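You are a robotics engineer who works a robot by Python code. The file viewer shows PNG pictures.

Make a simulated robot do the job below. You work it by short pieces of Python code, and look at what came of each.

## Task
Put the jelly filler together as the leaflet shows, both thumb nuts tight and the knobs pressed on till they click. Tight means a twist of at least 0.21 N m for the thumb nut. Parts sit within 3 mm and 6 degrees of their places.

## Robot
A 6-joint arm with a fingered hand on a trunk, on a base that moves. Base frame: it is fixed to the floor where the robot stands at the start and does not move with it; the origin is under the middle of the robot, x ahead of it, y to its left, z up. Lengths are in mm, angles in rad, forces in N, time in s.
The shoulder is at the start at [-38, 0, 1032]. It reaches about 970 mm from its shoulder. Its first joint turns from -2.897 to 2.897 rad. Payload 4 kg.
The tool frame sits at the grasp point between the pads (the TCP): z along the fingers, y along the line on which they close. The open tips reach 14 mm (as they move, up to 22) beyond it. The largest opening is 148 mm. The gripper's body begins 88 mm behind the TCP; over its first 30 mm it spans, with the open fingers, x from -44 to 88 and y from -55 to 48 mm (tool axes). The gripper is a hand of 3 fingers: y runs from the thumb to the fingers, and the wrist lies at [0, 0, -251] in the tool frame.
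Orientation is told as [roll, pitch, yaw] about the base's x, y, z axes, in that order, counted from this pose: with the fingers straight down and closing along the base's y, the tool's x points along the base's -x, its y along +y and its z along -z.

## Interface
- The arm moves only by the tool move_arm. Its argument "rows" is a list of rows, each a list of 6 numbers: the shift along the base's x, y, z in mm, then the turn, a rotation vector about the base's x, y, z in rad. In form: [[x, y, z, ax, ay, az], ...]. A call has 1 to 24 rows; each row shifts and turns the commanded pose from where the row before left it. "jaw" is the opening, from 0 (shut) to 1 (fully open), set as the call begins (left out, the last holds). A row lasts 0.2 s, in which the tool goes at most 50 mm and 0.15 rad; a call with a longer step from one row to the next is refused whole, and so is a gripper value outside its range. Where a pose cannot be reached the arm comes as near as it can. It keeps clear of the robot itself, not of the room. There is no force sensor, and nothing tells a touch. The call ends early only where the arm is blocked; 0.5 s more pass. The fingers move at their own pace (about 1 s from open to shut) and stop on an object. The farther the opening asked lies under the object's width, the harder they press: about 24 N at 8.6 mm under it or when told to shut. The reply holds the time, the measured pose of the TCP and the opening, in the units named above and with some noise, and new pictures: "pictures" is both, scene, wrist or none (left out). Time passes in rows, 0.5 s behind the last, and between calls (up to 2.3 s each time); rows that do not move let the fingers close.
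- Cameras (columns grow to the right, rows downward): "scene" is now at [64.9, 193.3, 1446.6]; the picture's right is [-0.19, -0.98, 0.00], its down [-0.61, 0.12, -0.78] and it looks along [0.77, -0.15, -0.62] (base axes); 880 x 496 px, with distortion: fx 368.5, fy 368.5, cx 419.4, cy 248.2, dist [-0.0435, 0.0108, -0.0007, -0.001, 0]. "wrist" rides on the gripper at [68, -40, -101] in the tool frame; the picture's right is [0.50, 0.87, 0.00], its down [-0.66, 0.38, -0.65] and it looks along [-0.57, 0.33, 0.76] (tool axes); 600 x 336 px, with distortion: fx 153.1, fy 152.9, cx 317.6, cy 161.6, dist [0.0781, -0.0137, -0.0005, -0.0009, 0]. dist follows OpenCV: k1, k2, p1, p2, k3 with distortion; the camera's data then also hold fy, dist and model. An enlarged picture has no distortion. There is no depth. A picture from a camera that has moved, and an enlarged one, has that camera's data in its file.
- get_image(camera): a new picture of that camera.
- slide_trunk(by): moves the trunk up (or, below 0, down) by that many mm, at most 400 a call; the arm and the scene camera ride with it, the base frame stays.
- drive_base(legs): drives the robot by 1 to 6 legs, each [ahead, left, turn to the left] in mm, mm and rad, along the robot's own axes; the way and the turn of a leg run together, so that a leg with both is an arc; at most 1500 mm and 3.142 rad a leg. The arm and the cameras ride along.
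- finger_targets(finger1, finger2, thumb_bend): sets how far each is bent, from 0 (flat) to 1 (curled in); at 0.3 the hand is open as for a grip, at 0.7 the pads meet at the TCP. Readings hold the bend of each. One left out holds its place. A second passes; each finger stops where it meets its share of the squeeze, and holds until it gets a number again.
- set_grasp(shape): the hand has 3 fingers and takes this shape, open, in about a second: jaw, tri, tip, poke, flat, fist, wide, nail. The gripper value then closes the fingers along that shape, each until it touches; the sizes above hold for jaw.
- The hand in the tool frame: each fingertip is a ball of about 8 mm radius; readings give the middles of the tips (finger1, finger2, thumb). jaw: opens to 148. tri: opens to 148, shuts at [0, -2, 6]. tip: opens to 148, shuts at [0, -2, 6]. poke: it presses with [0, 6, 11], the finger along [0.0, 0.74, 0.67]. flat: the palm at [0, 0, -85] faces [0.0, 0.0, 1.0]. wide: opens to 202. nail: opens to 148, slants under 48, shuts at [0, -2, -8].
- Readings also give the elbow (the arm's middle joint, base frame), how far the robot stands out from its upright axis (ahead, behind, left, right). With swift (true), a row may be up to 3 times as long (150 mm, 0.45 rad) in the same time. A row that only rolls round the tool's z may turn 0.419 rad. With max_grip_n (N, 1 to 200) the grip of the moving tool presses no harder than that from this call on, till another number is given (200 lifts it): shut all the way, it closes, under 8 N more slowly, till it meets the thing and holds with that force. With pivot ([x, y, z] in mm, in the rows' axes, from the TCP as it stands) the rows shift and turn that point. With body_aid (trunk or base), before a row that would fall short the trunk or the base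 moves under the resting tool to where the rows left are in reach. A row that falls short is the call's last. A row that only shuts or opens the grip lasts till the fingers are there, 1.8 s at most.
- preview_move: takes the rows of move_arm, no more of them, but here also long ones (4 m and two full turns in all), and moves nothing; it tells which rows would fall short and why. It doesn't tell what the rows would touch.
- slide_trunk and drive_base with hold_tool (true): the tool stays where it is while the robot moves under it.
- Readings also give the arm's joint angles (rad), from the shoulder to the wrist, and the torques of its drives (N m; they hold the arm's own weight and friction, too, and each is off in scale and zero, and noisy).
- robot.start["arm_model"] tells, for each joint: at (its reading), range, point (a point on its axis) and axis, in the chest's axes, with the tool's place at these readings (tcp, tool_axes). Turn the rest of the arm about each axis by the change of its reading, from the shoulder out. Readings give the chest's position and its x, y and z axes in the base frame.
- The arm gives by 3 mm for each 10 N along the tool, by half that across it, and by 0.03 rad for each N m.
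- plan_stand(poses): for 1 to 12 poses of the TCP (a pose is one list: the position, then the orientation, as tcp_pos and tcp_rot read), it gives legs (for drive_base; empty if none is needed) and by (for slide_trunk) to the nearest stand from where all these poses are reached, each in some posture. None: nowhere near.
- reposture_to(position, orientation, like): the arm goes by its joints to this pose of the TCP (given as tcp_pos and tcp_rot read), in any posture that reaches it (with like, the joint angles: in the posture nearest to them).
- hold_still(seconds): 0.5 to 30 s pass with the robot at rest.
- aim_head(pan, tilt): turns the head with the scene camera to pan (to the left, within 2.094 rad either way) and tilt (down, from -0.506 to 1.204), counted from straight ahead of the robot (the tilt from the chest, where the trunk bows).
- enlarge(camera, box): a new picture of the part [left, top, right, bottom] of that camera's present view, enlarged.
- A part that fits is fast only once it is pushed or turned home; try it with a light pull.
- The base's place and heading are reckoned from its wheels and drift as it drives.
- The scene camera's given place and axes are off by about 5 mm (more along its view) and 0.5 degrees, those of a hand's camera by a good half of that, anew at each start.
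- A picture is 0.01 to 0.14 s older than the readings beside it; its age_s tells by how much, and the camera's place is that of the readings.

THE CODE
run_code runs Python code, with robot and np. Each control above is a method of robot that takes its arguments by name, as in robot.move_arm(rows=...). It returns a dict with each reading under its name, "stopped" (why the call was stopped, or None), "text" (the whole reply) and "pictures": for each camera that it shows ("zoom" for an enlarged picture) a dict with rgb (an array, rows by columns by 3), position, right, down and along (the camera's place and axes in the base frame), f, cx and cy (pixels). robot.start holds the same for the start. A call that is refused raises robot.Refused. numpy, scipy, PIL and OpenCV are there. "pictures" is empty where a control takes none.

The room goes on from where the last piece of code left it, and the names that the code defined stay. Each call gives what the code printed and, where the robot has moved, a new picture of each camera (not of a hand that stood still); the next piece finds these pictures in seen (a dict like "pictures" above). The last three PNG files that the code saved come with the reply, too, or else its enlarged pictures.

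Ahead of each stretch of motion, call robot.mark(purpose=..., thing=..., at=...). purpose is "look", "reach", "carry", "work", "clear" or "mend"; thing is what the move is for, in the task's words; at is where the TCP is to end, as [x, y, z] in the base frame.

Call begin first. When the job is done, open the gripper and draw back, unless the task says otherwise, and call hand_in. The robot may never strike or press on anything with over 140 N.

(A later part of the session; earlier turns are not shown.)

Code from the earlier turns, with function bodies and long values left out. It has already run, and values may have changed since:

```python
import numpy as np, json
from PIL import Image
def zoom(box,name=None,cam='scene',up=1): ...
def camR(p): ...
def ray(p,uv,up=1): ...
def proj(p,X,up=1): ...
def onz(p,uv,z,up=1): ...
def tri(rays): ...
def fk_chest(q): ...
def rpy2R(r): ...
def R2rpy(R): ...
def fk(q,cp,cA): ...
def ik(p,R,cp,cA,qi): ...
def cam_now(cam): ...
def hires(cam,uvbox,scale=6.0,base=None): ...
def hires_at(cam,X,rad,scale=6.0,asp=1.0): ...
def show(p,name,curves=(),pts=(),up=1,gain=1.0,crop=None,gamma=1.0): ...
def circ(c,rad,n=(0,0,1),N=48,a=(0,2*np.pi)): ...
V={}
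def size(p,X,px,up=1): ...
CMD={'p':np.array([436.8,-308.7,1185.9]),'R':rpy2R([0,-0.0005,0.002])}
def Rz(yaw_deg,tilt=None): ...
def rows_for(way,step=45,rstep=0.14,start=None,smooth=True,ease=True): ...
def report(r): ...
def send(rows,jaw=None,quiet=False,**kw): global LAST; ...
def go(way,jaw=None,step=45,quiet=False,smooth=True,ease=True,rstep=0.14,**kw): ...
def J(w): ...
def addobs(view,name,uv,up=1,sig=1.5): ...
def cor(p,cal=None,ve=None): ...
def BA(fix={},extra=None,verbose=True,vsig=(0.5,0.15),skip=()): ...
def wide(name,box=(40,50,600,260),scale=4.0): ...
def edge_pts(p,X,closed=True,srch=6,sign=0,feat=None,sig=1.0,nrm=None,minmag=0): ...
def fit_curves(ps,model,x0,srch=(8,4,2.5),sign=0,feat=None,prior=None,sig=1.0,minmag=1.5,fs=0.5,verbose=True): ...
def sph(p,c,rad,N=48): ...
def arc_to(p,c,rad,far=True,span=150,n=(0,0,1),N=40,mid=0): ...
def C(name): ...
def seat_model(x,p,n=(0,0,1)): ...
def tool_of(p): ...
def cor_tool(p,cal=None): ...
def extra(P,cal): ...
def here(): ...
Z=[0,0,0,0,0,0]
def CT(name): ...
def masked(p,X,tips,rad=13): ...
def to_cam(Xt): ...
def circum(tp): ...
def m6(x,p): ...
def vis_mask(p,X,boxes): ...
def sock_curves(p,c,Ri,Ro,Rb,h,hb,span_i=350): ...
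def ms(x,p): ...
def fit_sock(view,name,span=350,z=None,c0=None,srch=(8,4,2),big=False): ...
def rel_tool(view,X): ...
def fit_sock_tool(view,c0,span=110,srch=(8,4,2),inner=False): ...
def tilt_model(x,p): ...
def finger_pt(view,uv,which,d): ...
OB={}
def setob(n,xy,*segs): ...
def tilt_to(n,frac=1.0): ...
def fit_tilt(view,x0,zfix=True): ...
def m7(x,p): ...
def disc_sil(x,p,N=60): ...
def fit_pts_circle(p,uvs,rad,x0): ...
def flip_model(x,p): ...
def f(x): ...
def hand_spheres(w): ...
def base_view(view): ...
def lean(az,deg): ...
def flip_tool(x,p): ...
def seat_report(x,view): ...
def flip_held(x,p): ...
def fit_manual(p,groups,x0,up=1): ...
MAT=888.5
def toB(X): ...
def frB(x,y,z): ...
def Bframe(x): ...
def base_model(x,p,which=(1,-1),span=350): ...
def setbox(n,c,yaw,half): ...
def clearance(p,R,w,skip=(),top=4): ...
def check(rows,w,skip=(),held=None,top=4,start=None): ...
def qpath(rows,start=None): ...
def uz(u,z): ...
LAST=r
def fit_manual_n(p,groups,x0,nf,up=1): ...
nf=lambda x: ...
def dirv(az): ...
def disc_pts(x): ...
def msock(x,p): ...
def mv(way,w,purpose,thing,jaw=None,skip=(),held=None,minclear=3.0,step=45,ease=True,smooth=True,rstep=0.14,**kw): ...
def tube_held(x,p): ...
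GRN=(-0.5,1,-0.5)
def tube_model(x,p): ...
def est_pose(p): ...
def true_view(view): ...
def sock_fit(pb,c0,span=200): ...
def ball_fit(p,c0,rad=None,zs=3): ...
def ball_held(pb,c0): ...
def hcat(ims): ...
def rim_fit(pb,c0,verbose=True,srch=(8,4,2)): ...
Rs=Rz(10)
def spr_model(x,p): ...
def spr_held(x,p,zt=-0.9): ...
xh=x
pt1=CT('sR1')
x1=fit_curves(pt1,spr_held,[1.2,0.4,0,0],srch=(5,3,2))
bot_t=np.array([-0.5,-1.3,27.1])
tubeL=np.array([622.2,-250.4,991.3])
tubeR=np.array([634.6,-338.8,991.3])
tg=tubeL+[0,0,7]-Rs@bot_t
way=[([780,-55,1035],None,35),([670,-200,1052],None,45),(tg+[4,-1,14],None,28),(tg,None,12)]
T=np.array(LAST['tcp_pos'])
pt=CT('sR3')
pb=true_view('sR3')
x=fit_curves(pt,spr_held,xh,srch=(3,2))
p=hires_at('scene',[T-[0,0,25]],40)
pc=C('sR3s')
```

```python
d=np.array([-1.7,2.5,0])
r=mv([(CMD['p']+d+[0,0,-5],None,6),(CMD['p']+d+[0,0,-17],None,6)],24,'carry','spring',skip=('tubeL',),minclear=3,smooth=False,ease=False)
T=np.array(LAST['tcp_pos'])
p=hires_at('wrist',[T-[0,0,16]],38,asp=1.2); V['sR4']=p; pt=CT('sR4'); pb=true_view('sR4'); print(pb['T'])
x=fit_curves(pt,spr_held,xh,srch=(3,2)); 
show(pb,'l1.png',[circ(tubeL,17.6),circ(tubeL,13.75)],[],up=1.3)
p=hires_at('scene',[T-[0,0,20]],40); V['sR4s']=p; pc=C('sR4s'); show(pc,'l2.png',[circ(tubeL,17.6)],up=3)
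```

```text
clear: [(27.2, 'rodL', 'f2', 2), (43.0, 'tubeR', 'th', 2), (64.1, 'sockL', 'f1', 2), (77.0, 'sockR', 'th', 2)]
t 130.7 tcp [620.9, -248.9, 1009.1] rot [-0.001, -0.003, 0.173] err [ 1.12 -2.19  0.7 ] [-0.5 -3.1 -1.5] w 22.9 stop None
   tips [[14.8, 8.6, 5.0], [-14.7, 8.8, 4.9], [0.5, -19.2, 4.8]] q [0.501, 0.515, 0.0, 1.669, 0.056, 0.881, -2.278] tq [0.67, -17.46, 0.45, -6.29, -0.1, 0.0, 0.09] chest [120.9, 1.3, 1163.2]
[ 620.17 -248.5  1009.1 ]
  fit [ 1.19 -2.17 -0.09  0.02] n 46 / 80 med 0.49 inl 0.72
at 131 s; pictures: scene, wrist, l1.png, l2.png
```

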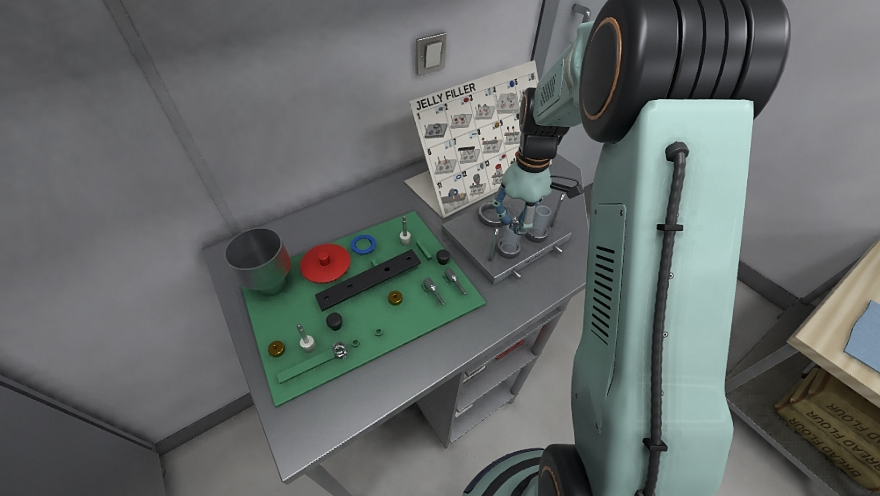

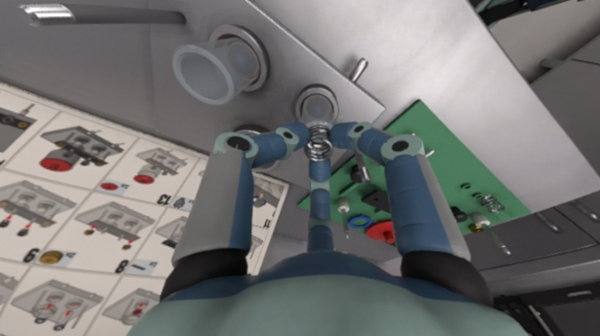

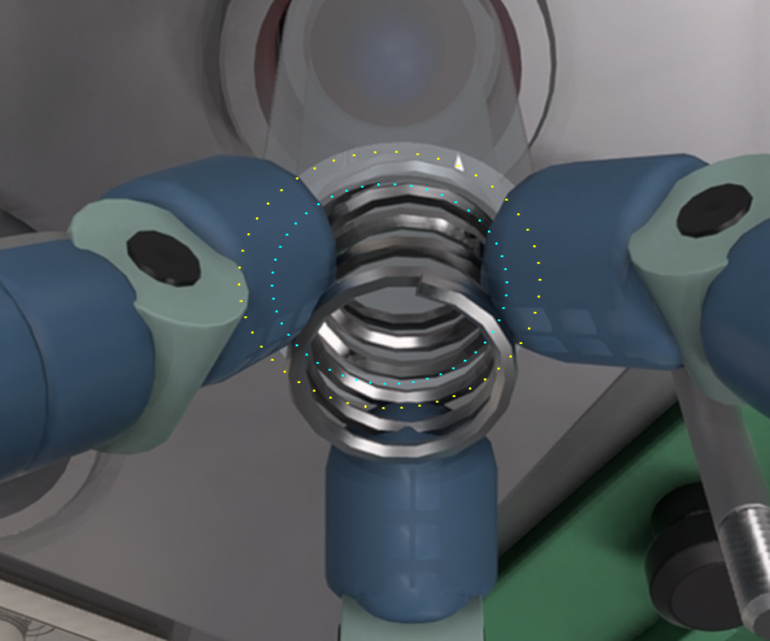

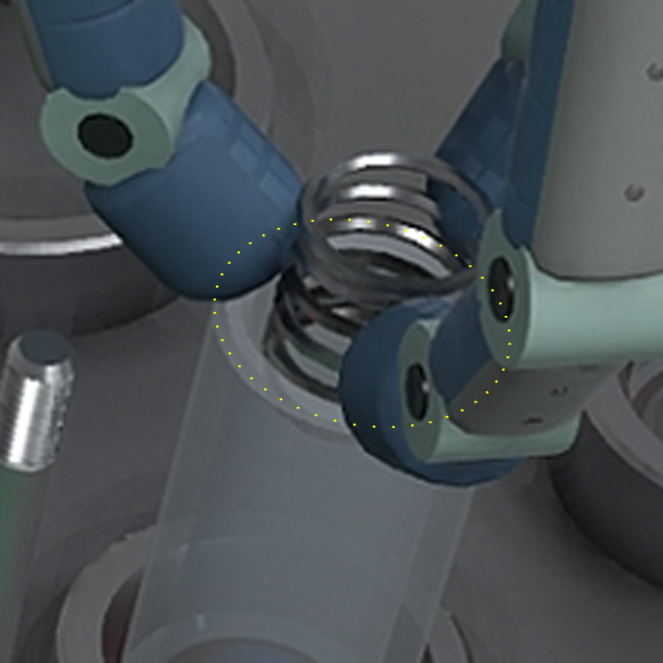

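```python
robot.mark(purpose='clear',thing='spring',at=list(map(float,CMD['p'])))
r=send([Z],jaw=J(36),pictures='none')
p=hires_at('wrist',[tubeL,tubeL-[0,0,70]],30,asp=1.3); V['sR5']=p; pb=true_view('sR5')
c,cc=rim_fit(pb,tubeL)
show(pb,'l1.png',cc,[],up=1.3)
p=hires_at('scene',[tubeL,tubeL-[0,0,70]],35); V['sR5s']=p; pc=C('sR5s'); show(pc,'l2.png',[circ(tubeL,17.6)],up=2.5)
```

```text
t 131.8 tcp [620.7, -248.9, 1009.2] rot [-0.001, -0.003, 0.173] err [ 0.92 -2.19  0.8 ] [-0.5 -3.1 -1.5] w 35.9 stop None
   tips [[22.5, 12.5, 5.0], [-22.2, 11.4, 5.5], [0.1, -25.5, 6.3]] q [0.501, 0.515, 0.0, 1.669, 0.056, 0.883, -2.278] tq [0.35, -17.23, 0.28, -6.34, -0.06, 0.0, 0.1] chest [120.9, 1.3, 1163.2]
  fit [ 621.83 -250.6    17.49   13.71] n 86 / 128 med 0.51 inl 0.72
at 132 s; pictures: scene, wrist, l1.png, l2.png
```

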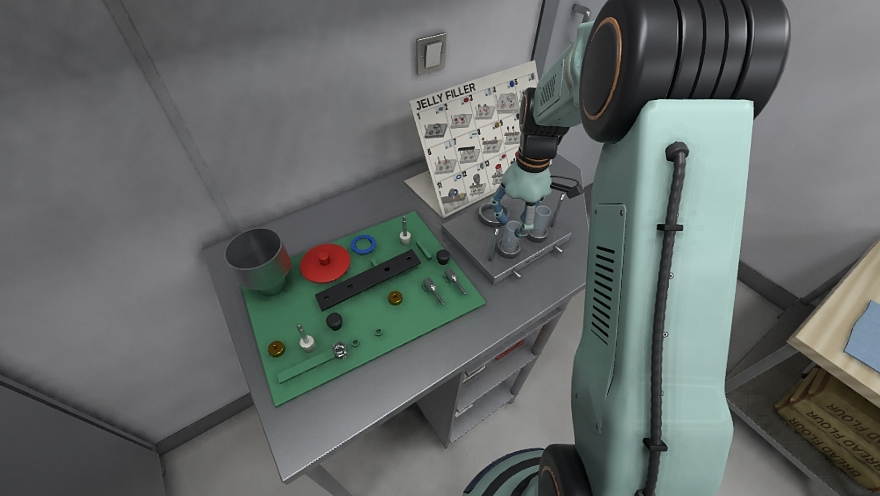

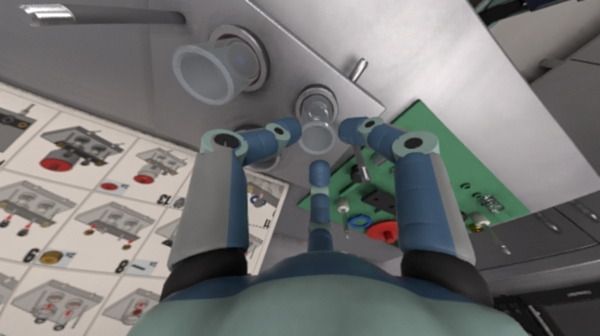

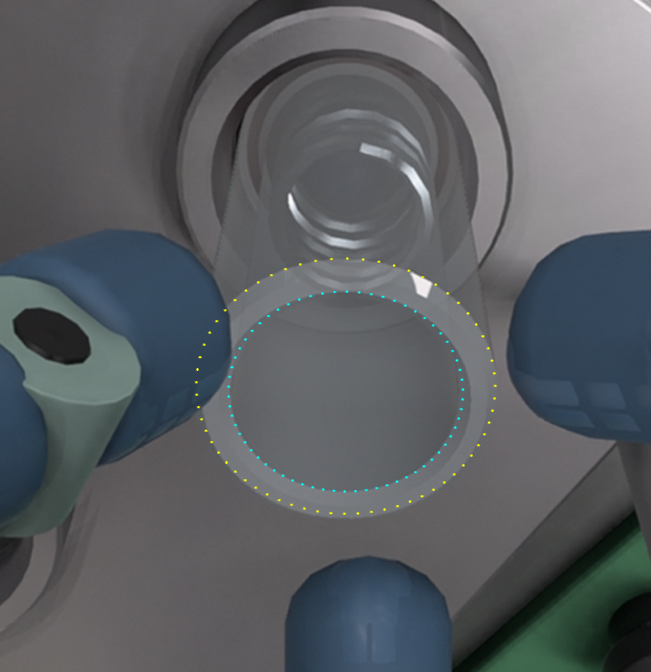

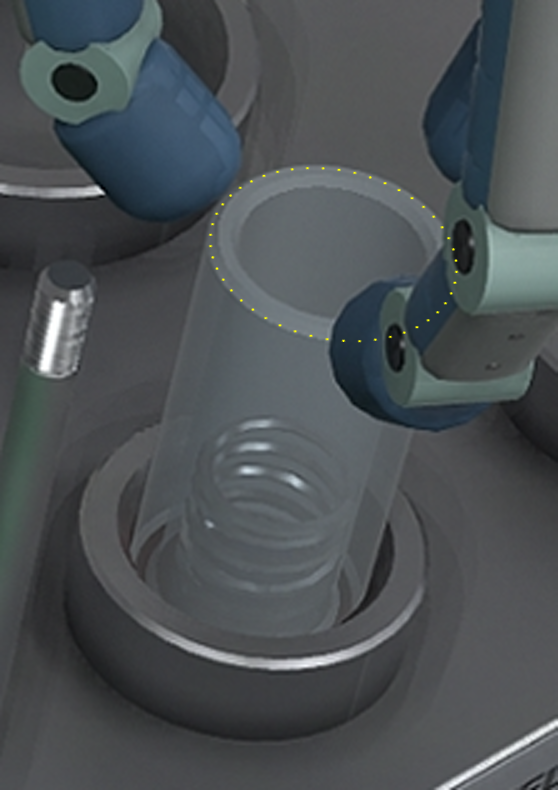

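```python
sL=np.array([551.2,181.3,916.5]); Rs=Rz(-62); g=sL+[0,0,0]
way=[([618,-243,1042],None,30),([603,-160,1046],None,45),([556,150,1012],Rs,48),(g+[0,-3,65],Rs,35),(g+[0,0,24],Rs,22)]
print(np.round(qpath(rows_for(way))[[0,-1]],2))
r=mv(way,38,'reach','spring',jaw=38,skip=('sprL',),minclear=4)
p=hires_at('wrist',[sL-[0,0,13]],36,asp=1.3); V['sL0']=p; pb=true_view('sL0')
print(pb['T'])
x=fit_curves(pb,spr_model,np.r_[sL,12.1],srch=(12,6,3)); xs=x; print(x[:3]-pb['T'])
show(pb,'l1.png',[c[0] for c in spr_model(x,pb)],[],up=1.5)
```

```text
[[ 0.49  0.49  1.67  0.05  0.91 -2.27  0.  ]
 [-0.42  0.46  2.04 -0.07  0.56 -0.01  0.  ]]
clear: [(6.9, 'tubeL', 'th', 0), (13.1, 'rodL', 'th', 3), (20.8, 'pistL', 'f1', 16), (22.3, 'knobL', 'f2', 16)]
t 135.6 tcp [552.1, 179.4, 940.2] rot [-0.001, -0.003, -1.079] err [ 0.9 -1.9 -0.3] [-3.1 -0.5  3.1] w 38.2 stop None
   tips [[22.7, 13.3, 5.5], [-22.5, 14.5, 6.3], [-0.1, -27.0, 5.8]] q [-0.419, 0.456, 0.0, 2.046, -0.072, 0.562, -0.01] tq [-0.39, -15.29, 0.47, -4.62, 0.04, -0.03, 0.06] chest [121.0, 1.4, 1163.2]
[552.15 179.21 939.94]
  fit [551.04 180.41 917.17  12.01] n 76 / 80 med 0.42 inl 0.72
[ -1.12   1.2  -22.77]
at 136 s; pictures: scene, wrist, l1.png
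```

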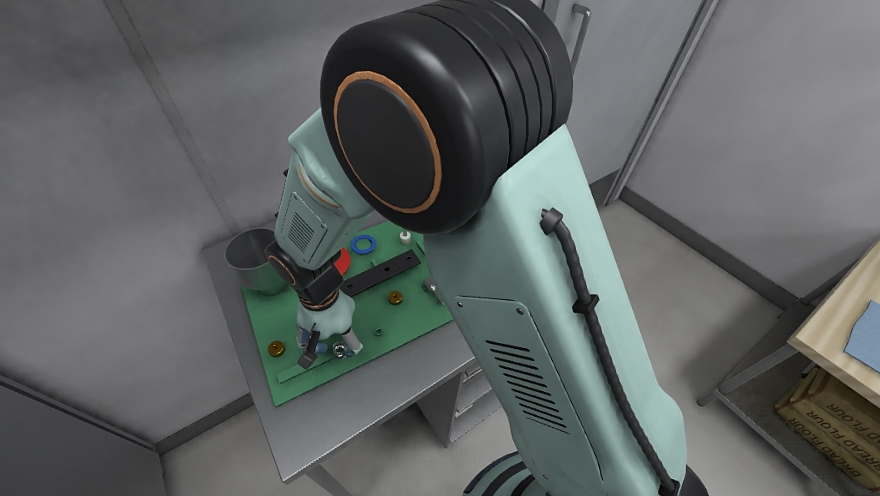

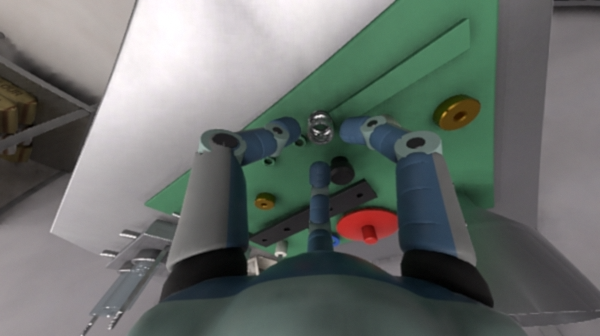

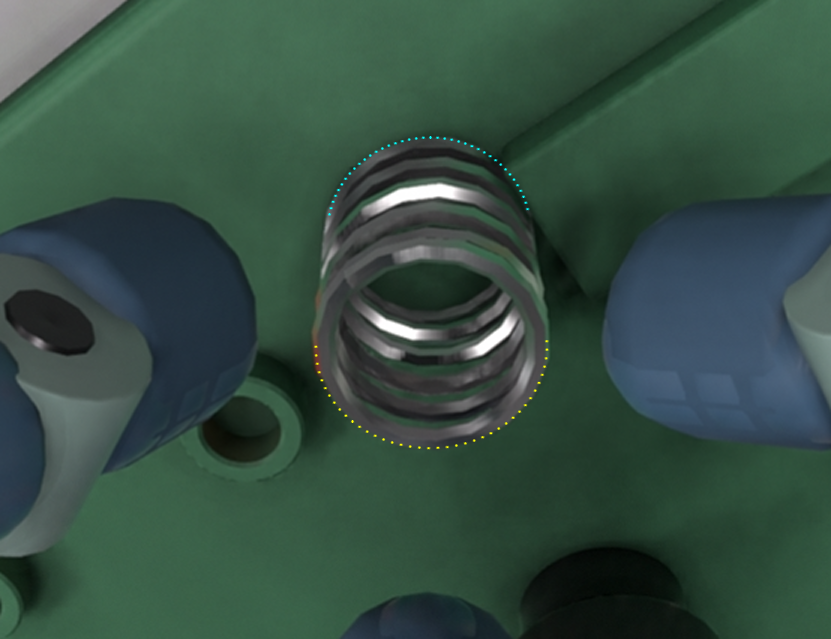

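```python
d=np.array([-1.1,1.3,0])-pb['R']@np.array([0.,-0.5,0]); d[2]=916.3-pb['T'][2]
r=mv([(CMD['p']+d*[1,1,0.45],None,12),(CMD['p']+d,None,10)],35,'reach','spring',jaw=35,skip=('sprL','mat'),minclear=3,max_grip_n=5)
p=hires_at('wrist',[sL-[0,0,13]],32,asp=1.3); V['sL1']=p; pb=true_view('sL1'); print(pb['T'])
x=fit_curves(pb,spr_model,xs,srch=(10,5,3)); ref_true=(x[:3]-pb['T'])@pb['R']; print(ref_true)
pt1=CT('sL1'); x1=fit_curves(pt1,spr_held,np.r_[ref_true[:2],0,0],srch=(5,3,2)); print('upright ref',x1)
a=show(pt1,None,[c[0] for c in spr_held(x1,pt1)],[],up=1.2)
r=send([Z],jaw=J(15),pictures='none',max_grip_n=5); print(circum(LAST['fingertips']))
OB.pop('sprL',None)
r=mv([(CMD['p']+[0,0,10],None,8),(CMD['p']+[0,-3,60],None,25)],24,'carry','spring',skip=('mat',),minclear=3)
cc_=circum(LAST['fingertips']); print(cc_)
T=np.array(LAST['tcp_pos'])
p=hires_at('wrist',[T-[0,0,13]],32,asp=1.3); V['sL2']=p; pt=CT('sL2')
xh=fit_curves(pt,spr_held,np.r_[x1[:2]-ref_true[:2]+cc_[0],x1[2:]],srch=(6,3,2))
b=show(pt,None,[c[0] for c in spr_held(xh,pt)],[],up=1.2); Image.fromarray(hcat([a,b])).save('l1.png')
print('top',xh[:2]-x1[:2]+ref_true[:2],'bottom',xh[:2]+28*xh[2:]-(x1[:2]+28*x1[2:])+ref_true[:2])
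```

```text
clear: [(8.9, 'knobL', 'f2', 2), (13.5, 'ringA', 'f2', 2), (17.6, 'table', 'f1', 2), (18.0, 'pistL', 'f1', 2)]
t 136.6 tcp [551.9, 181.3, 917.6] rot [-0.001, -0.003, -1.079] err [ 1.36 -1.54  0.74] [-3.1 -0.5  3.1] w 32.9 stop None
   tips [[22.6, 13.2, 5.9], [-20.2, 12.9, 6.0], [-0.3, -25.9, 5.7]] q [-0.422, 0.506, 0.0, 2.051, -0.079, 0.508, 0.0] tq [-0.34, -15.54, 0.71, -4.6, 0.02, -0.05, 0.06] chest [121.0, 1.4, 1163.2]
[551.4  180.97 917.14]
  fit [551.71 180.51 917.87  11.82] n 66 / 80 med 0.45 inl 0.83
[-0.55  0.05 -0.74]
  fit [-0.03 -0.51 -0.01  0.03] n 74 / 80 med 0.37 inl 0.97
upright ref [-0.03 -0.51 -0.01  0.03]
t 137.7 tcp [551.8, 181.1, 917.9] rot [-0.001, -0.003, -1.079] err [ 1.26 -1.74  1.04] [-3.1 -0.5  3.1] w 21.7 stop None
   tips [[15.6, 8.9, 5.9], [-16.3, 9.1, 4.5], [0.1, -19.3, 5.8]] q [-0.422, 0.504, 0.0, 2.051, -0.079, 0.508, 0.0] tq [-0.97, -15.1, 0.55, -4.79, -0.02, -0.05, 0.1] chest [120.9, 1.2, 1163.2]
(array([-0.41, -0.66]), np.float64(18.647370617870394))
clear: [(12.2, 'knobL', 'f2', 0), (14.2, 'ringA', 'f2', 0), (18.5, 'table', 'f1', 0), (19.9, 'pistL', 'f1', 0)]
t 139.2 tcp [551.6, 179.7, 977.1] rot [0.001, -0.001, -1.079] err [ 1.06 -0.14  0.24] [-0.4 -1.4  3.1] w 21.7 stop None
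   tips [[15.6, 8.9, 5.9], [-16.3, 9.1, 4.5], [0.1, -19.3, 5.8]] q [-0.422, 0.377, 0.0, 2.037, -0.063, 0.648, -0.017] tq [-1.33, -14.42, 0.6, -5.15, -0.05, 0.07, 0.1] chest [120.9, 1.3, 1163.2]
(array([-0.41, -0.66]), np.float64(18.647370617870394))
  fit [ 0.89 -0.75 -0.07  0.01] n 60 / 80 med 0.53 inl 0.8
top [ 0.37 -0.19] bottom [-1.3  -0.77]
at 139 s; pictures: scene, wrist, l1.png
```

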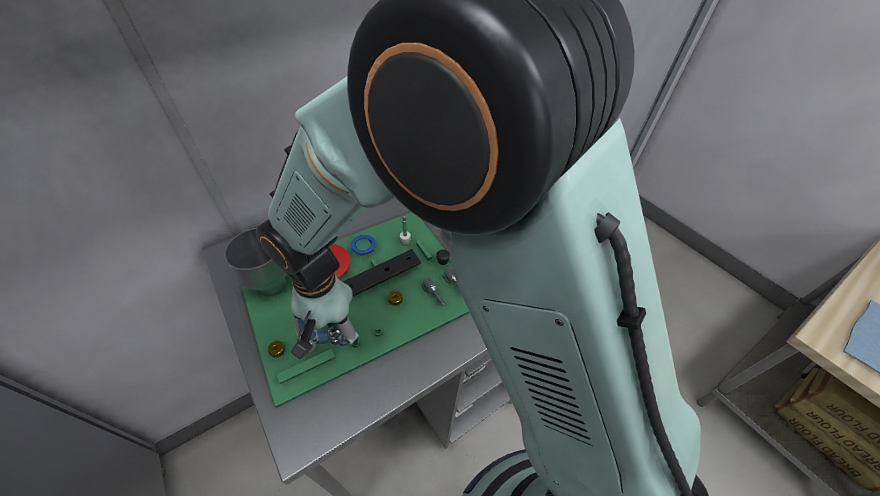

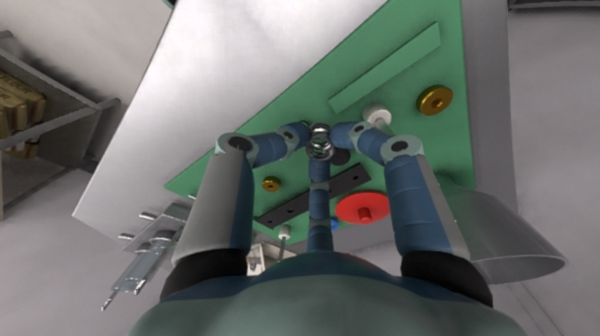

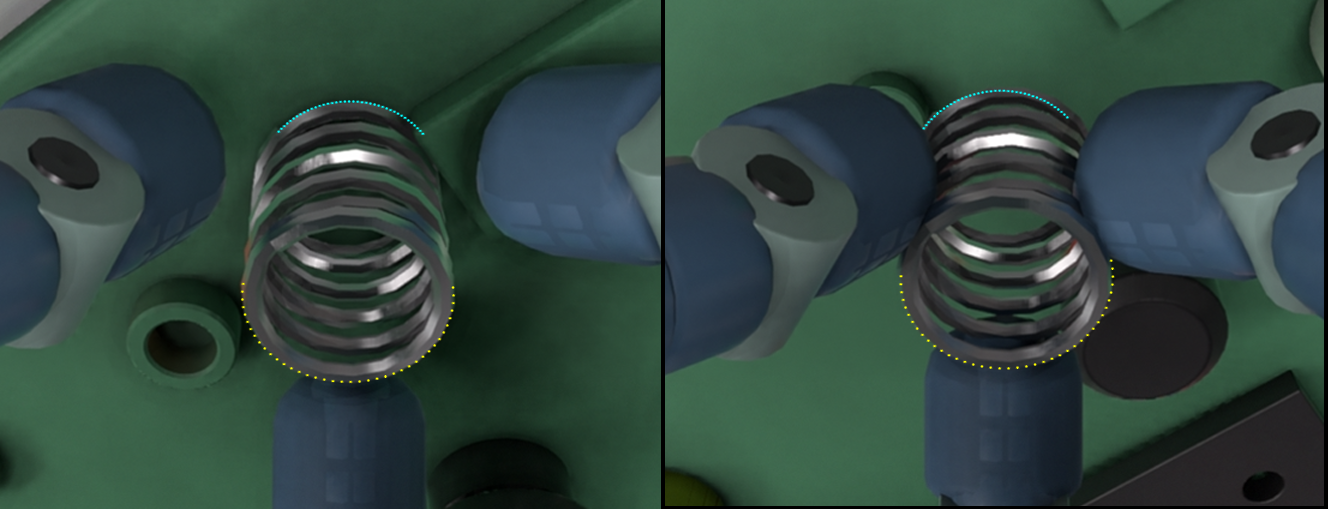

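```python
bot_t=np.array([-1.0,-0.7,27.1]); Rs=Rz(-55)
tg=tubeR+[0,0,6]-Rs@bot_t+[-0.3,1.2,0]
way=[([560,110,1020],None,40),([596,-170,1056],Rs,48),(tg+[-4,22,22],None,45),(tg+[0,1,10],None,20),(tg,None,12)]
r=mv(way,24,'carry','spring',held=(12.5,28),skip=('tubeR',),minclear=3)
T=np.array(LAST['tcp_pos'])
p=hires_at('wrist',[T-[0,0,22]],38,asp=1.2); V['sL3']=p; pt=CT('sL3'); pb=true_view('sL3'); print(pb['T'],'bottom',pb['T']+pb['R']@bot_t)
def rim_near(pb,c0,span=130):
    def m(x,p): return [(arc_to(p,[x[0],x[1],c0[2]-0.3],17.55,False,span),{}),(arc_to(p,[x[0],x[1],c0[2]],13.75,False,span-20),{})]
    x=fit_curves(pb,m,c0[:2],srch=(9,4,2)); return np.r_[x,c0[2]],[c[0] for c in m(x,pb)]
c,cc=rim_near(pb,tubeR)
show(pb,'l1.png',cc+[circ(pb['T']+pb['R']@bot_t,12.1)],[],up=1.5)
p=hires_at('scene',[T-[0,0,25]],40); V['sL3s']=p; pc=C('sL3s'); show(pc,'l2.png',[circ(tubeR,17.6),circ(pb['T']+pb['R']@bot_t,12.1)],up=3)
```

```text
clear: [(7.9, 'rodL', 'held', 9), (24.8, 'tubeL', 'held', 12), (30.3, 'pistL', 'f1', 0), (35.1, 'rodR', 'f2', 14)]
t 142.6 tcp [634.4, -340.1, 1024.2] rot [0.002, 0.001, -0.956] err [ 0.1  -3.72 -0.2 ] [ 2.  -1.1  3.9] w 21.7 stop None
   tips [[15.6, 8.9, 5.9], [-16.3, 9.1, 4.5], [0.0, -18.0, 5.9]] q [0.628, 0.649, 0.0, 1.384, 0.059, 1.038, -1.271] tq [0.72, -19.74, 0.58, -7.02, -0.13, -0.03, 0.11] chest [120.9, 1.3, 1163.2]
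[ 634.35 -340.09 1023.8 ] bottom [ 634.4 -341.3  996.7]
  fit [ 634.1  -338.58] n 70 / 80 med 0.49 inl 0.84
at 143 s; pictures: scene, wrist, l1.png, l2.png
```

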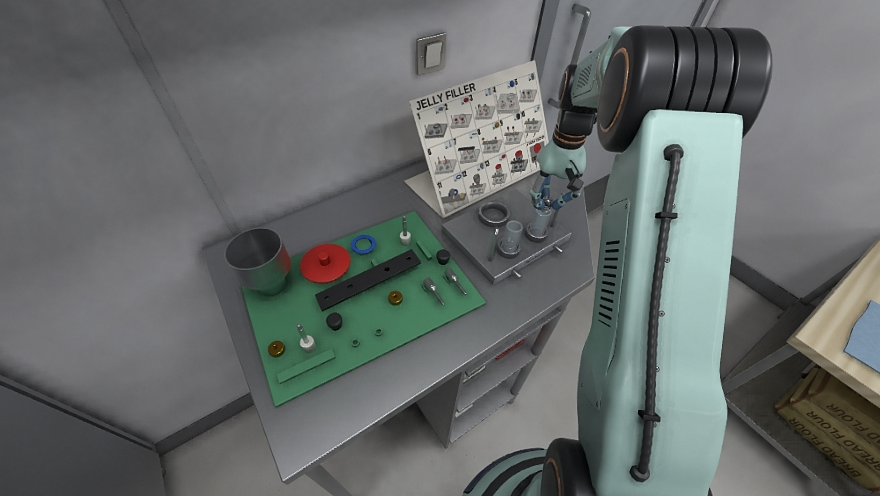

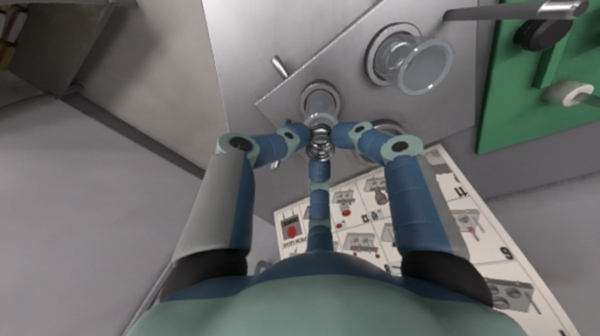

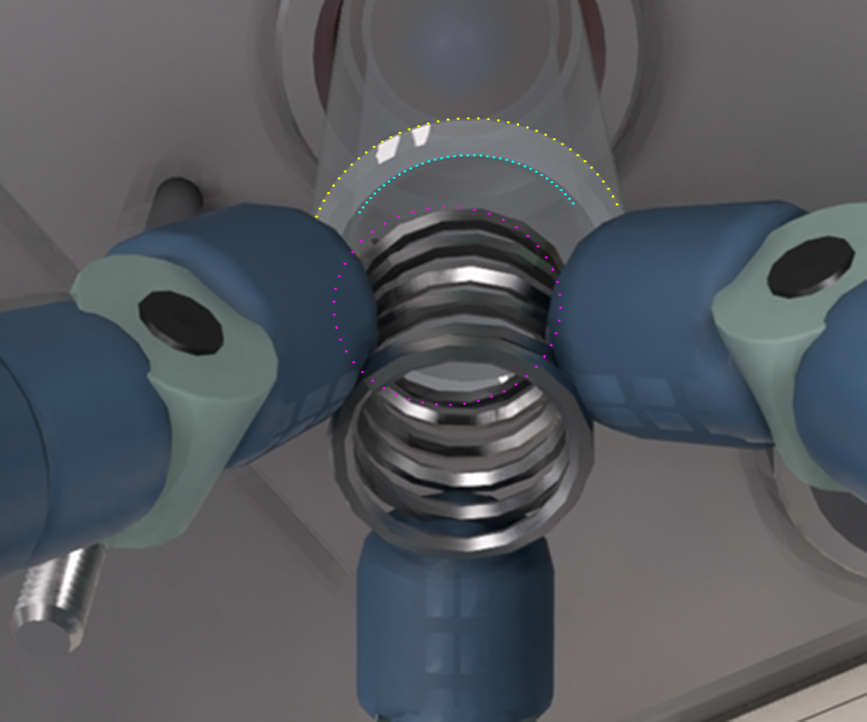

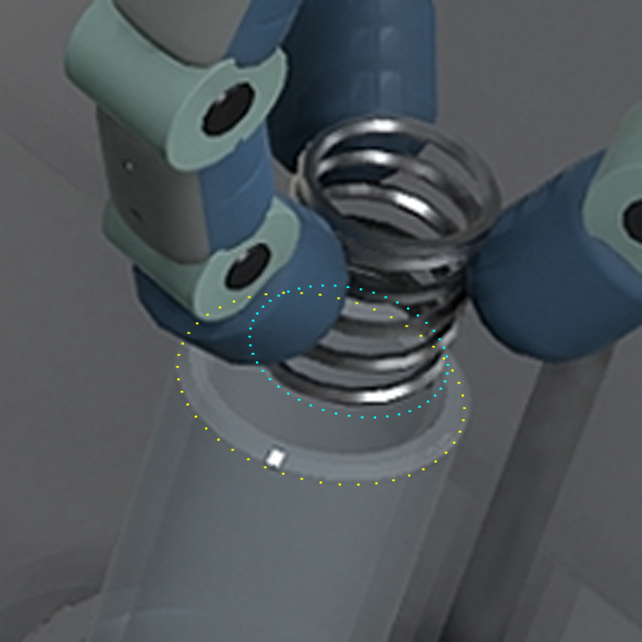

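```python
d=np.array([-0.8,1.9,0])
r=mv([(CMD['p']+d+[0,0,-3],None,6),(CMD['p']+d+[0,0,-15],None,6)],24,'carry','spring',skip=('tubeR',),minclear=3,smooth=False,ease=False)
T=np.array(LAST['tcp_pos'])
p=hires_at('wrist',[T-[0,0,16]],38,asp=1.2); V['sL4']=p; pb=true_view('sL4'); print(pb['T'])
a=show(pb,None,[circ(tubeR,17.6),circ(tubeR,13.75)],[],up=1)
p=hires_at('scene',[T-[0,0,20]],40); V['sL4s']=p; pc=C('sL4s'); b=show(pc,None,[circ(tubeR,17.6)],up=2.4)
Image.fromarray(hcat([a,b])).save('l1.png')
```

```text
clear: [(30.4, 'tubeL', 'f1', 2), (35.0, 'rodR', 'f2', 2), (65.1, 'sockR', 'f1', 2), (73.3, 'sockL', 'f1', 2)]
t 143.6 tcp [634.8, -335.1, 1009.7] rot [0.002, -0.001, -0.956] err [ 1.3  -0.62  0.3 ] [ 0.3 -2.2  3.9] w 21.7 stop None
   tips [[15.6, 8.9, 5.9], [-16.3, 9.1, 4.5], [0.0, -18.0, 5.9]] q [0.621, 0.658, 0.0, 1.412, 0.061, 1.002, -1.265] tq [0.62, -19.38, 0.69, -6.61, -0.04, 0.0, 0.08] chest [120.9, 1.3, 1163.2]
[ 634.2  -335.07 1009.6 ]
at 144 s; pictures: scene, wrist, l1.png
```

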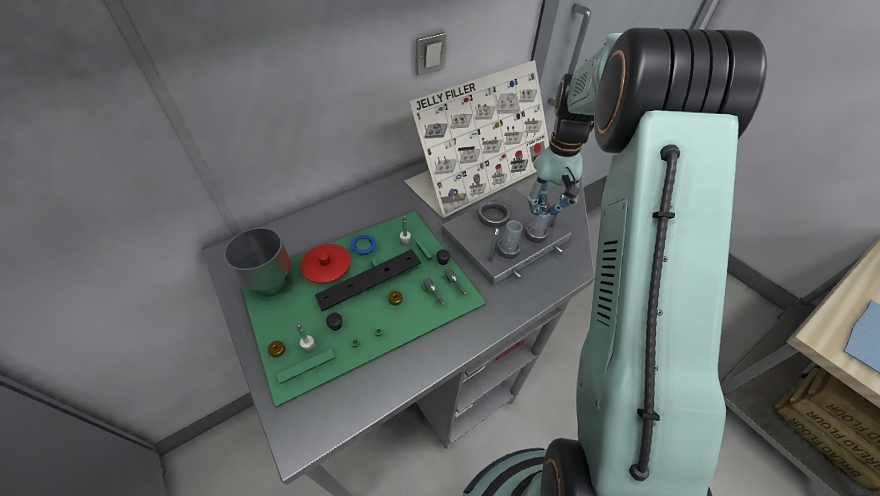

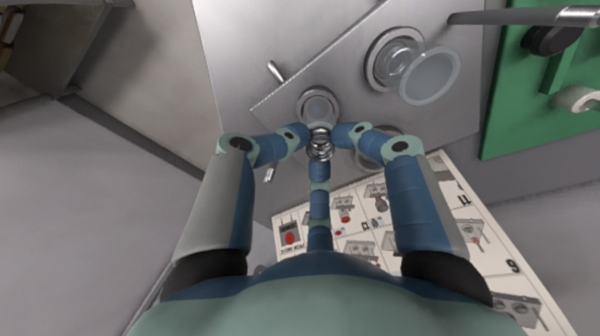

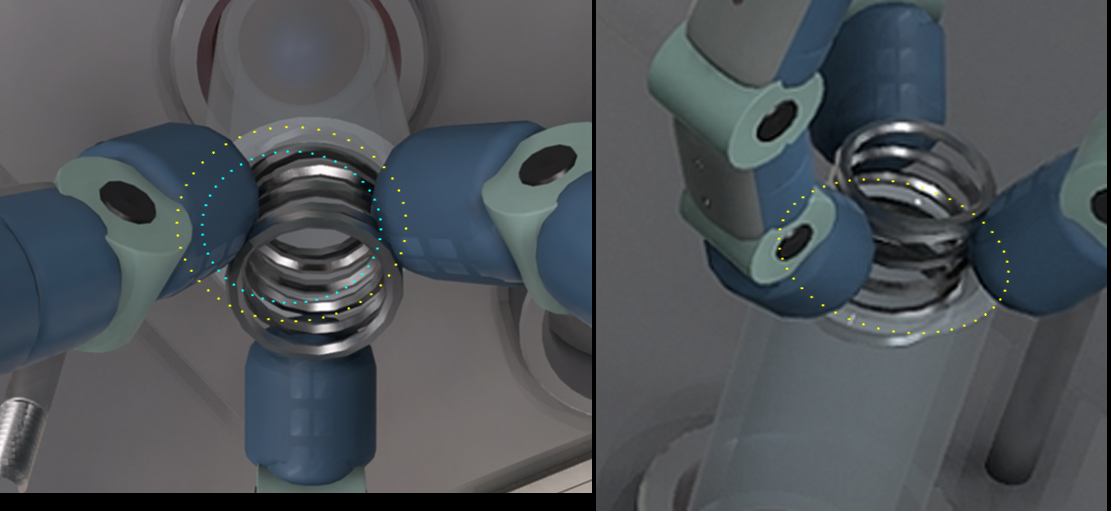

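```python
robot.mark(purpose='clear',thing='spring',at=list(map(float,CMD['p'])))
r=send([Z],jaw=J(36),pictures='none')
p=hires_at('wrist',[tubeR,tubeR-[0,0,70]],30,asp=1.3); V['sL5']=p; pb=true_view('sL5')
c,cc=rim_fit(pb,tubeR)
a=show(pb,None,cc,[],up=1)
p=hires_at('scene',[tubeR,tubeR-[0,0,70],tubeL,tubeL-[0,0,70]],32); V['sL5s']=p; pc=C('sL5s'); b=show(pc,None,[circ(tubeR,17.6),circ(tubeL,17.6)],up=2)
Image.fromarray(hcat([a,b])).save('l1.png')
pR=np.array([765.9,-49.9,976.5]); pL=np.array([590.2,233.7,976.5])
ims=[]
for n,P in (('pR',pR),('pL',pL)):
    p=hires_at('scene',[P,P-[0,0,88]],24); V['s_'+n]=p; pc=C('s_'+n)
    ims.append(show(pc,None,[circ(P-[0,0,88],13),circ(P-[0,0,62],13),circ(P,3.5)],up=2.5))
Image.fromarray(hcat(ims)).save('l2.png')
```

```text
t 144.6 tcp [634.7, -335.1, 1010.0] rot [0.002, -0.001, -0.956] err [ 1.2  -0.62  0.6 ] [ 0.3 -2.2  3.9] w 36.3 stop None
   tips [[22.3, 13.3, 6.9], [-21.1, 12.7, 5.9], [0.3, -26.6, 5.7]] q [0.621, 0.656, 0.0, 1.412, 0.061, 1.002, -1.265] tq [0.67, -19.24, 0.73, -6.7, -0.11, 0.02, 0.07] chest [120.9, 1.3, 1163.2]
  fit [ 635.45 -337.54   17.81   13.87] n 85 / 128 med 0.64 inl 0.65
at 145 s; pictures: scene, wrist, l1.png, l2.png
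```

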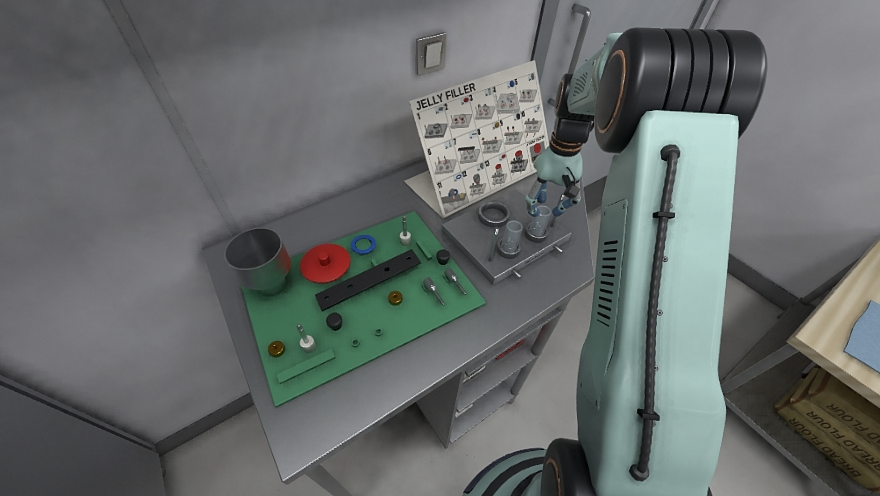

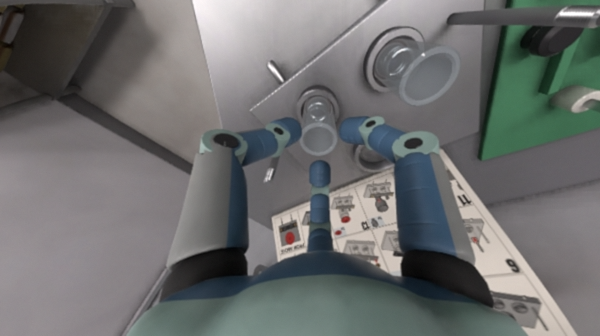

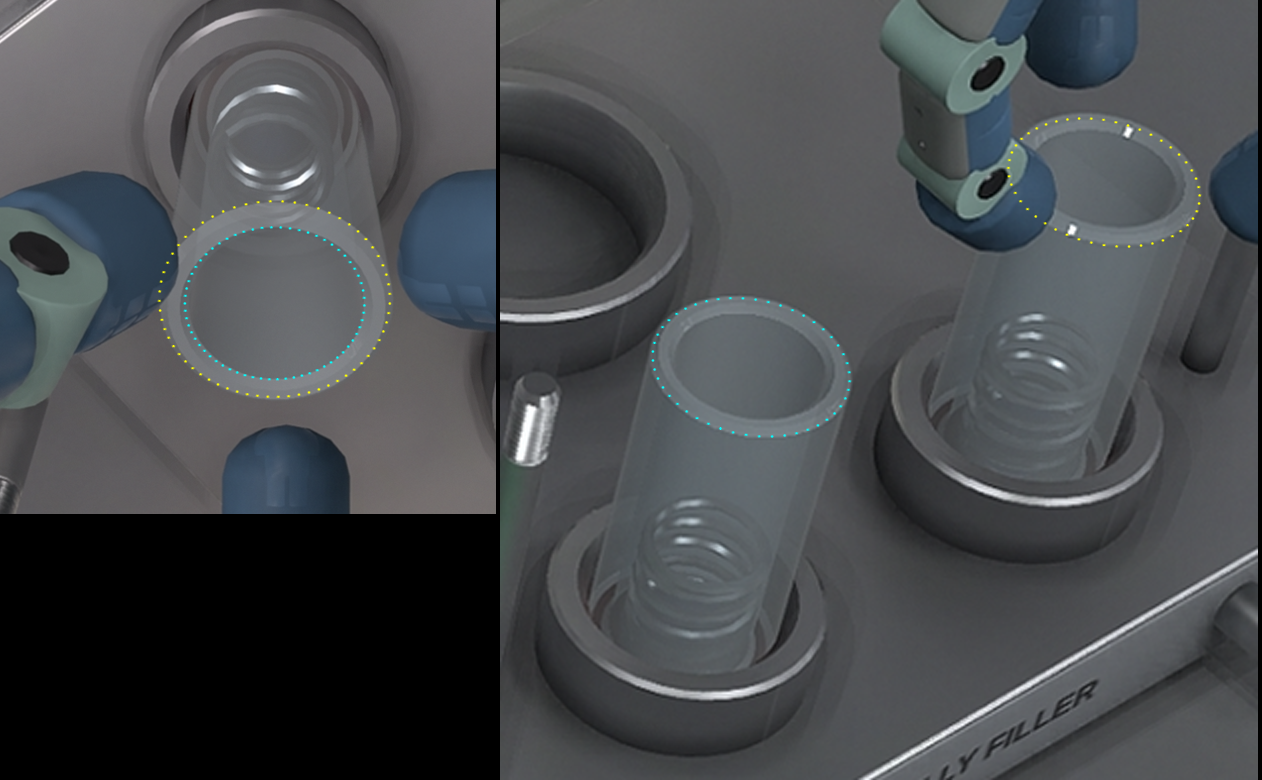

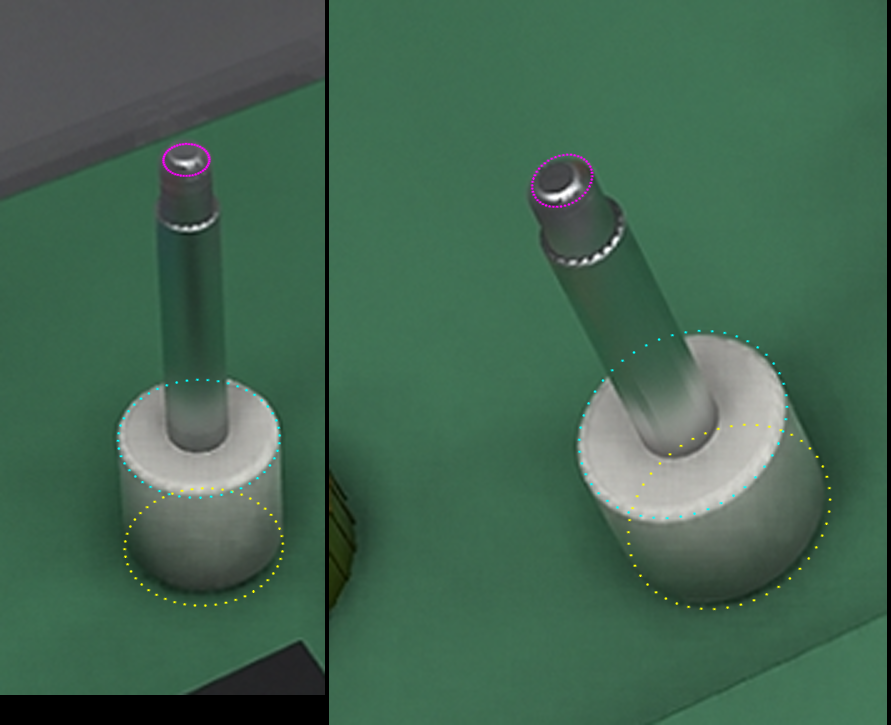

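```python
def pist_model(x,p):
    return [(arc_to(p,[x[0],x[1],x[2]-0.5],x[3],True,50,mid=m_),{'feat':GRN,'sign':1}) for m_ in (-65,65)]+[(arc_to(p,[x[0],x[1],MAT+0.8],x[3],False,150),{'feat':GRN,'sign':1}),(arc_to(p,[x[0],x[1],x[4]-1],3.8,True,150,N=16),{'feat':GRN,'sign':1})]
for n,P in (('pR',pR),('pL',pL)):
    x=fit_curves(C('s_'+n),pist_model,[P[0]+1,P[1],914.5,13,976.5],srch=(5,3,2))
    if n=='pR': xpR=x
    else: xpL=x
x=fit_curves(true_view('sR0'),pist_model,xpR,srch=(5,3,2)) if False else None
g=np.r_[xpR[:2],956.]; Rs=Rz(-55)
way=[([636,-328,1042],None,30),([690,-190,1046],None,48),(g+[-4,-10,58],Rs,45),(g+[0,1,30],Rs,22)]
r=mv(way,30,'reach','piston',jaw=30,skip=(),minclear=3)
p=hires_at('wrist',[np.r_[xpR[:2],976],np.r_[xpR[:2],889]],26,asp=1.6); V['pR0']=p; pb=true_view('pR0')
print(pb['T'])
x=fit_curves(pb,pist_model,xpR,srch=(12,6,3)); xs=x; print(x[:2]-pb['T'][:2])
show(pb,'l1.png',[c[0] for c in pist_model(x,pb)],[],up=1.5)
```

```text
fit [767.71 -50.57 913.82  12.99 975.92] n 136 / 136 med 0.1 inl 0.92
  fit [590.13 234.07 914.33  13.02 976.48] n 133 / 136 med 0.09 inl 0.98
clear: [(7.4, 'tubeR', 'th', 0), (9.0, 'pistR', 'th', 9), (30.2, 'tubeL', 'f1', 0), (37.0, 'rodR', 'f2', 0)]
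t 147.2 tcp [767.2, -52.3, 985.3] rot [0.002, -0.001, -0.958] err [-0.51 -2.73 -0.7 ] [ 0.3 -2.2  1.9] w 29.4 stop None
   tips [[19.6, 10.7, 6.2], [-18.9, 10.8, 5.8], [-0.8, -23.8, 6.3]] q [0.089, 0.754, 0.0, 1.272, 0.009, 1.028, -0.707] tq [0.22, -20.97, 0.51, -6.46, 0.02, -0.05, 0.03] chest [120.9, 1.3, 1163.2]
[767.81 -52.03 985.6 ]
  fit [767.04 -50.16 912.94  13.23 975.59] n 126 / 136 med 0.13 inl 0.99
[-0.77  1.86]
at 147 s; pictures: scene, wrist, l1.png
```

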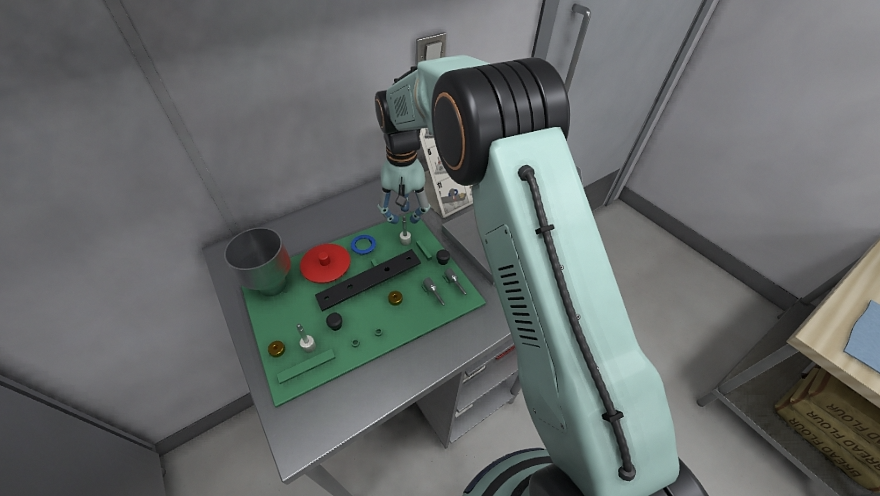

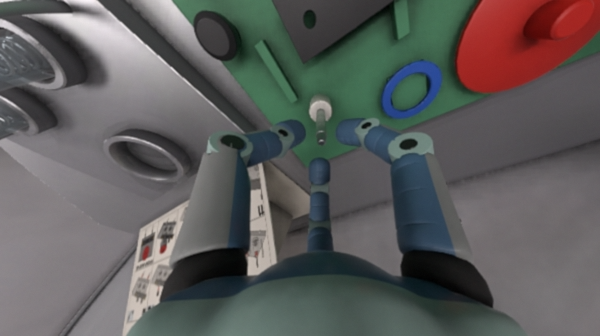

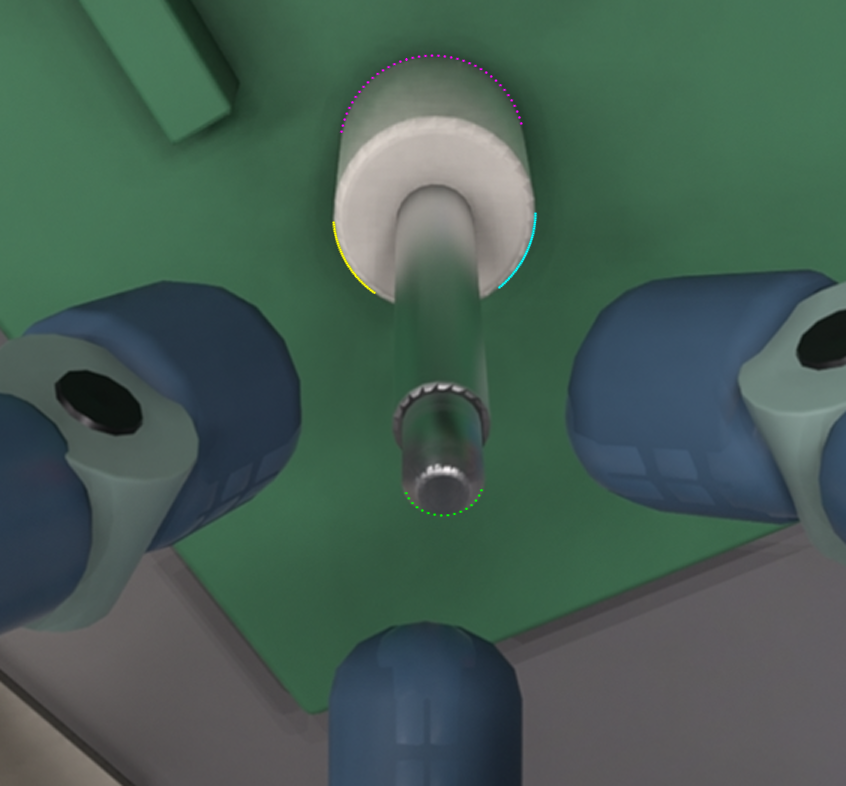

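```python
r=mv([(CMD['p']+[-0.5,1.2,-12],None,12),(CMD['p']+[-0.5,1.2,-30],None,12)],20,'reach','piston',jaw=20,skip=('pistR',),minclear=3,max_grip_n=6)
p=hires_at('wrist',[np.r_[xpR[:2],976],np.r_[xpR[:2],889]],20,asp=1.6); V['pR1']=p; pb=true_view('pR1')
print(pb['T'])
def pist_tool(x,p):
    """x: head-top centre (3), tilt (2) in the tool frame"""
    a=np.array([x[3],x[4],1.]);a/=np.linalg.norm(a); h=x[:3]
    return [(arc_to(p,h+a*0.3,12.7,False,150,-a),{}),(arc_to(p,h+a*24.6,13.1,False,140,-a),{}),(arc_to(p,h-a*61.2,3.85,True,170,-a,N=24),{})]
pt=CT('pR1'); h0=(np.r_[xs[:2],913.8]-pb['T'])@pb['R']
x1=fit_curves(pt,pist_tool,np.r_[h0,0,0],srch=(8,4,2)); print(h0)
show(pt,'l1.png',[c[0] for c in pist_tool(x1,pt)],[],up=1.2)
```

```text
clear: [(53.2, 'mat', 'f1', 2), (56.7, 'table', 'f1', 2), (63.2, 'gasket', 'f1', 2), (72.6, 'knobR', 'th', 2)]
t 148.3 tcp [767.7, -49.7, 957.2] rot [0.002, -0.001, -0.956] err [ 0.49 -1.33  1.2 ] [ 0.3 -2.2  3.9] w 21.3 stop None
   tips [[14.6, 7.9, 4.0], [-13.8, 7.6, 4.5], [0.5, -17.2, 5.1]] q [0.087, 0.792, 0.0, 1.29, 0.009, 0.972, -0.705] tq [-0.21, -20.7, 0.45, -6.57, -0.03, -0.05, 0.1] chest [120.9, 1.3, 1163.2]
[768.05 -50.18 956.78]
  fit [ 3.84 -2.44 35.75 -0.05  0.03] n 98 / 104 med 0.26 inl 0.88
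[ 0.67 -0.89 42.97]
at 148 s; pictures: scene, wrist, l1.png
```

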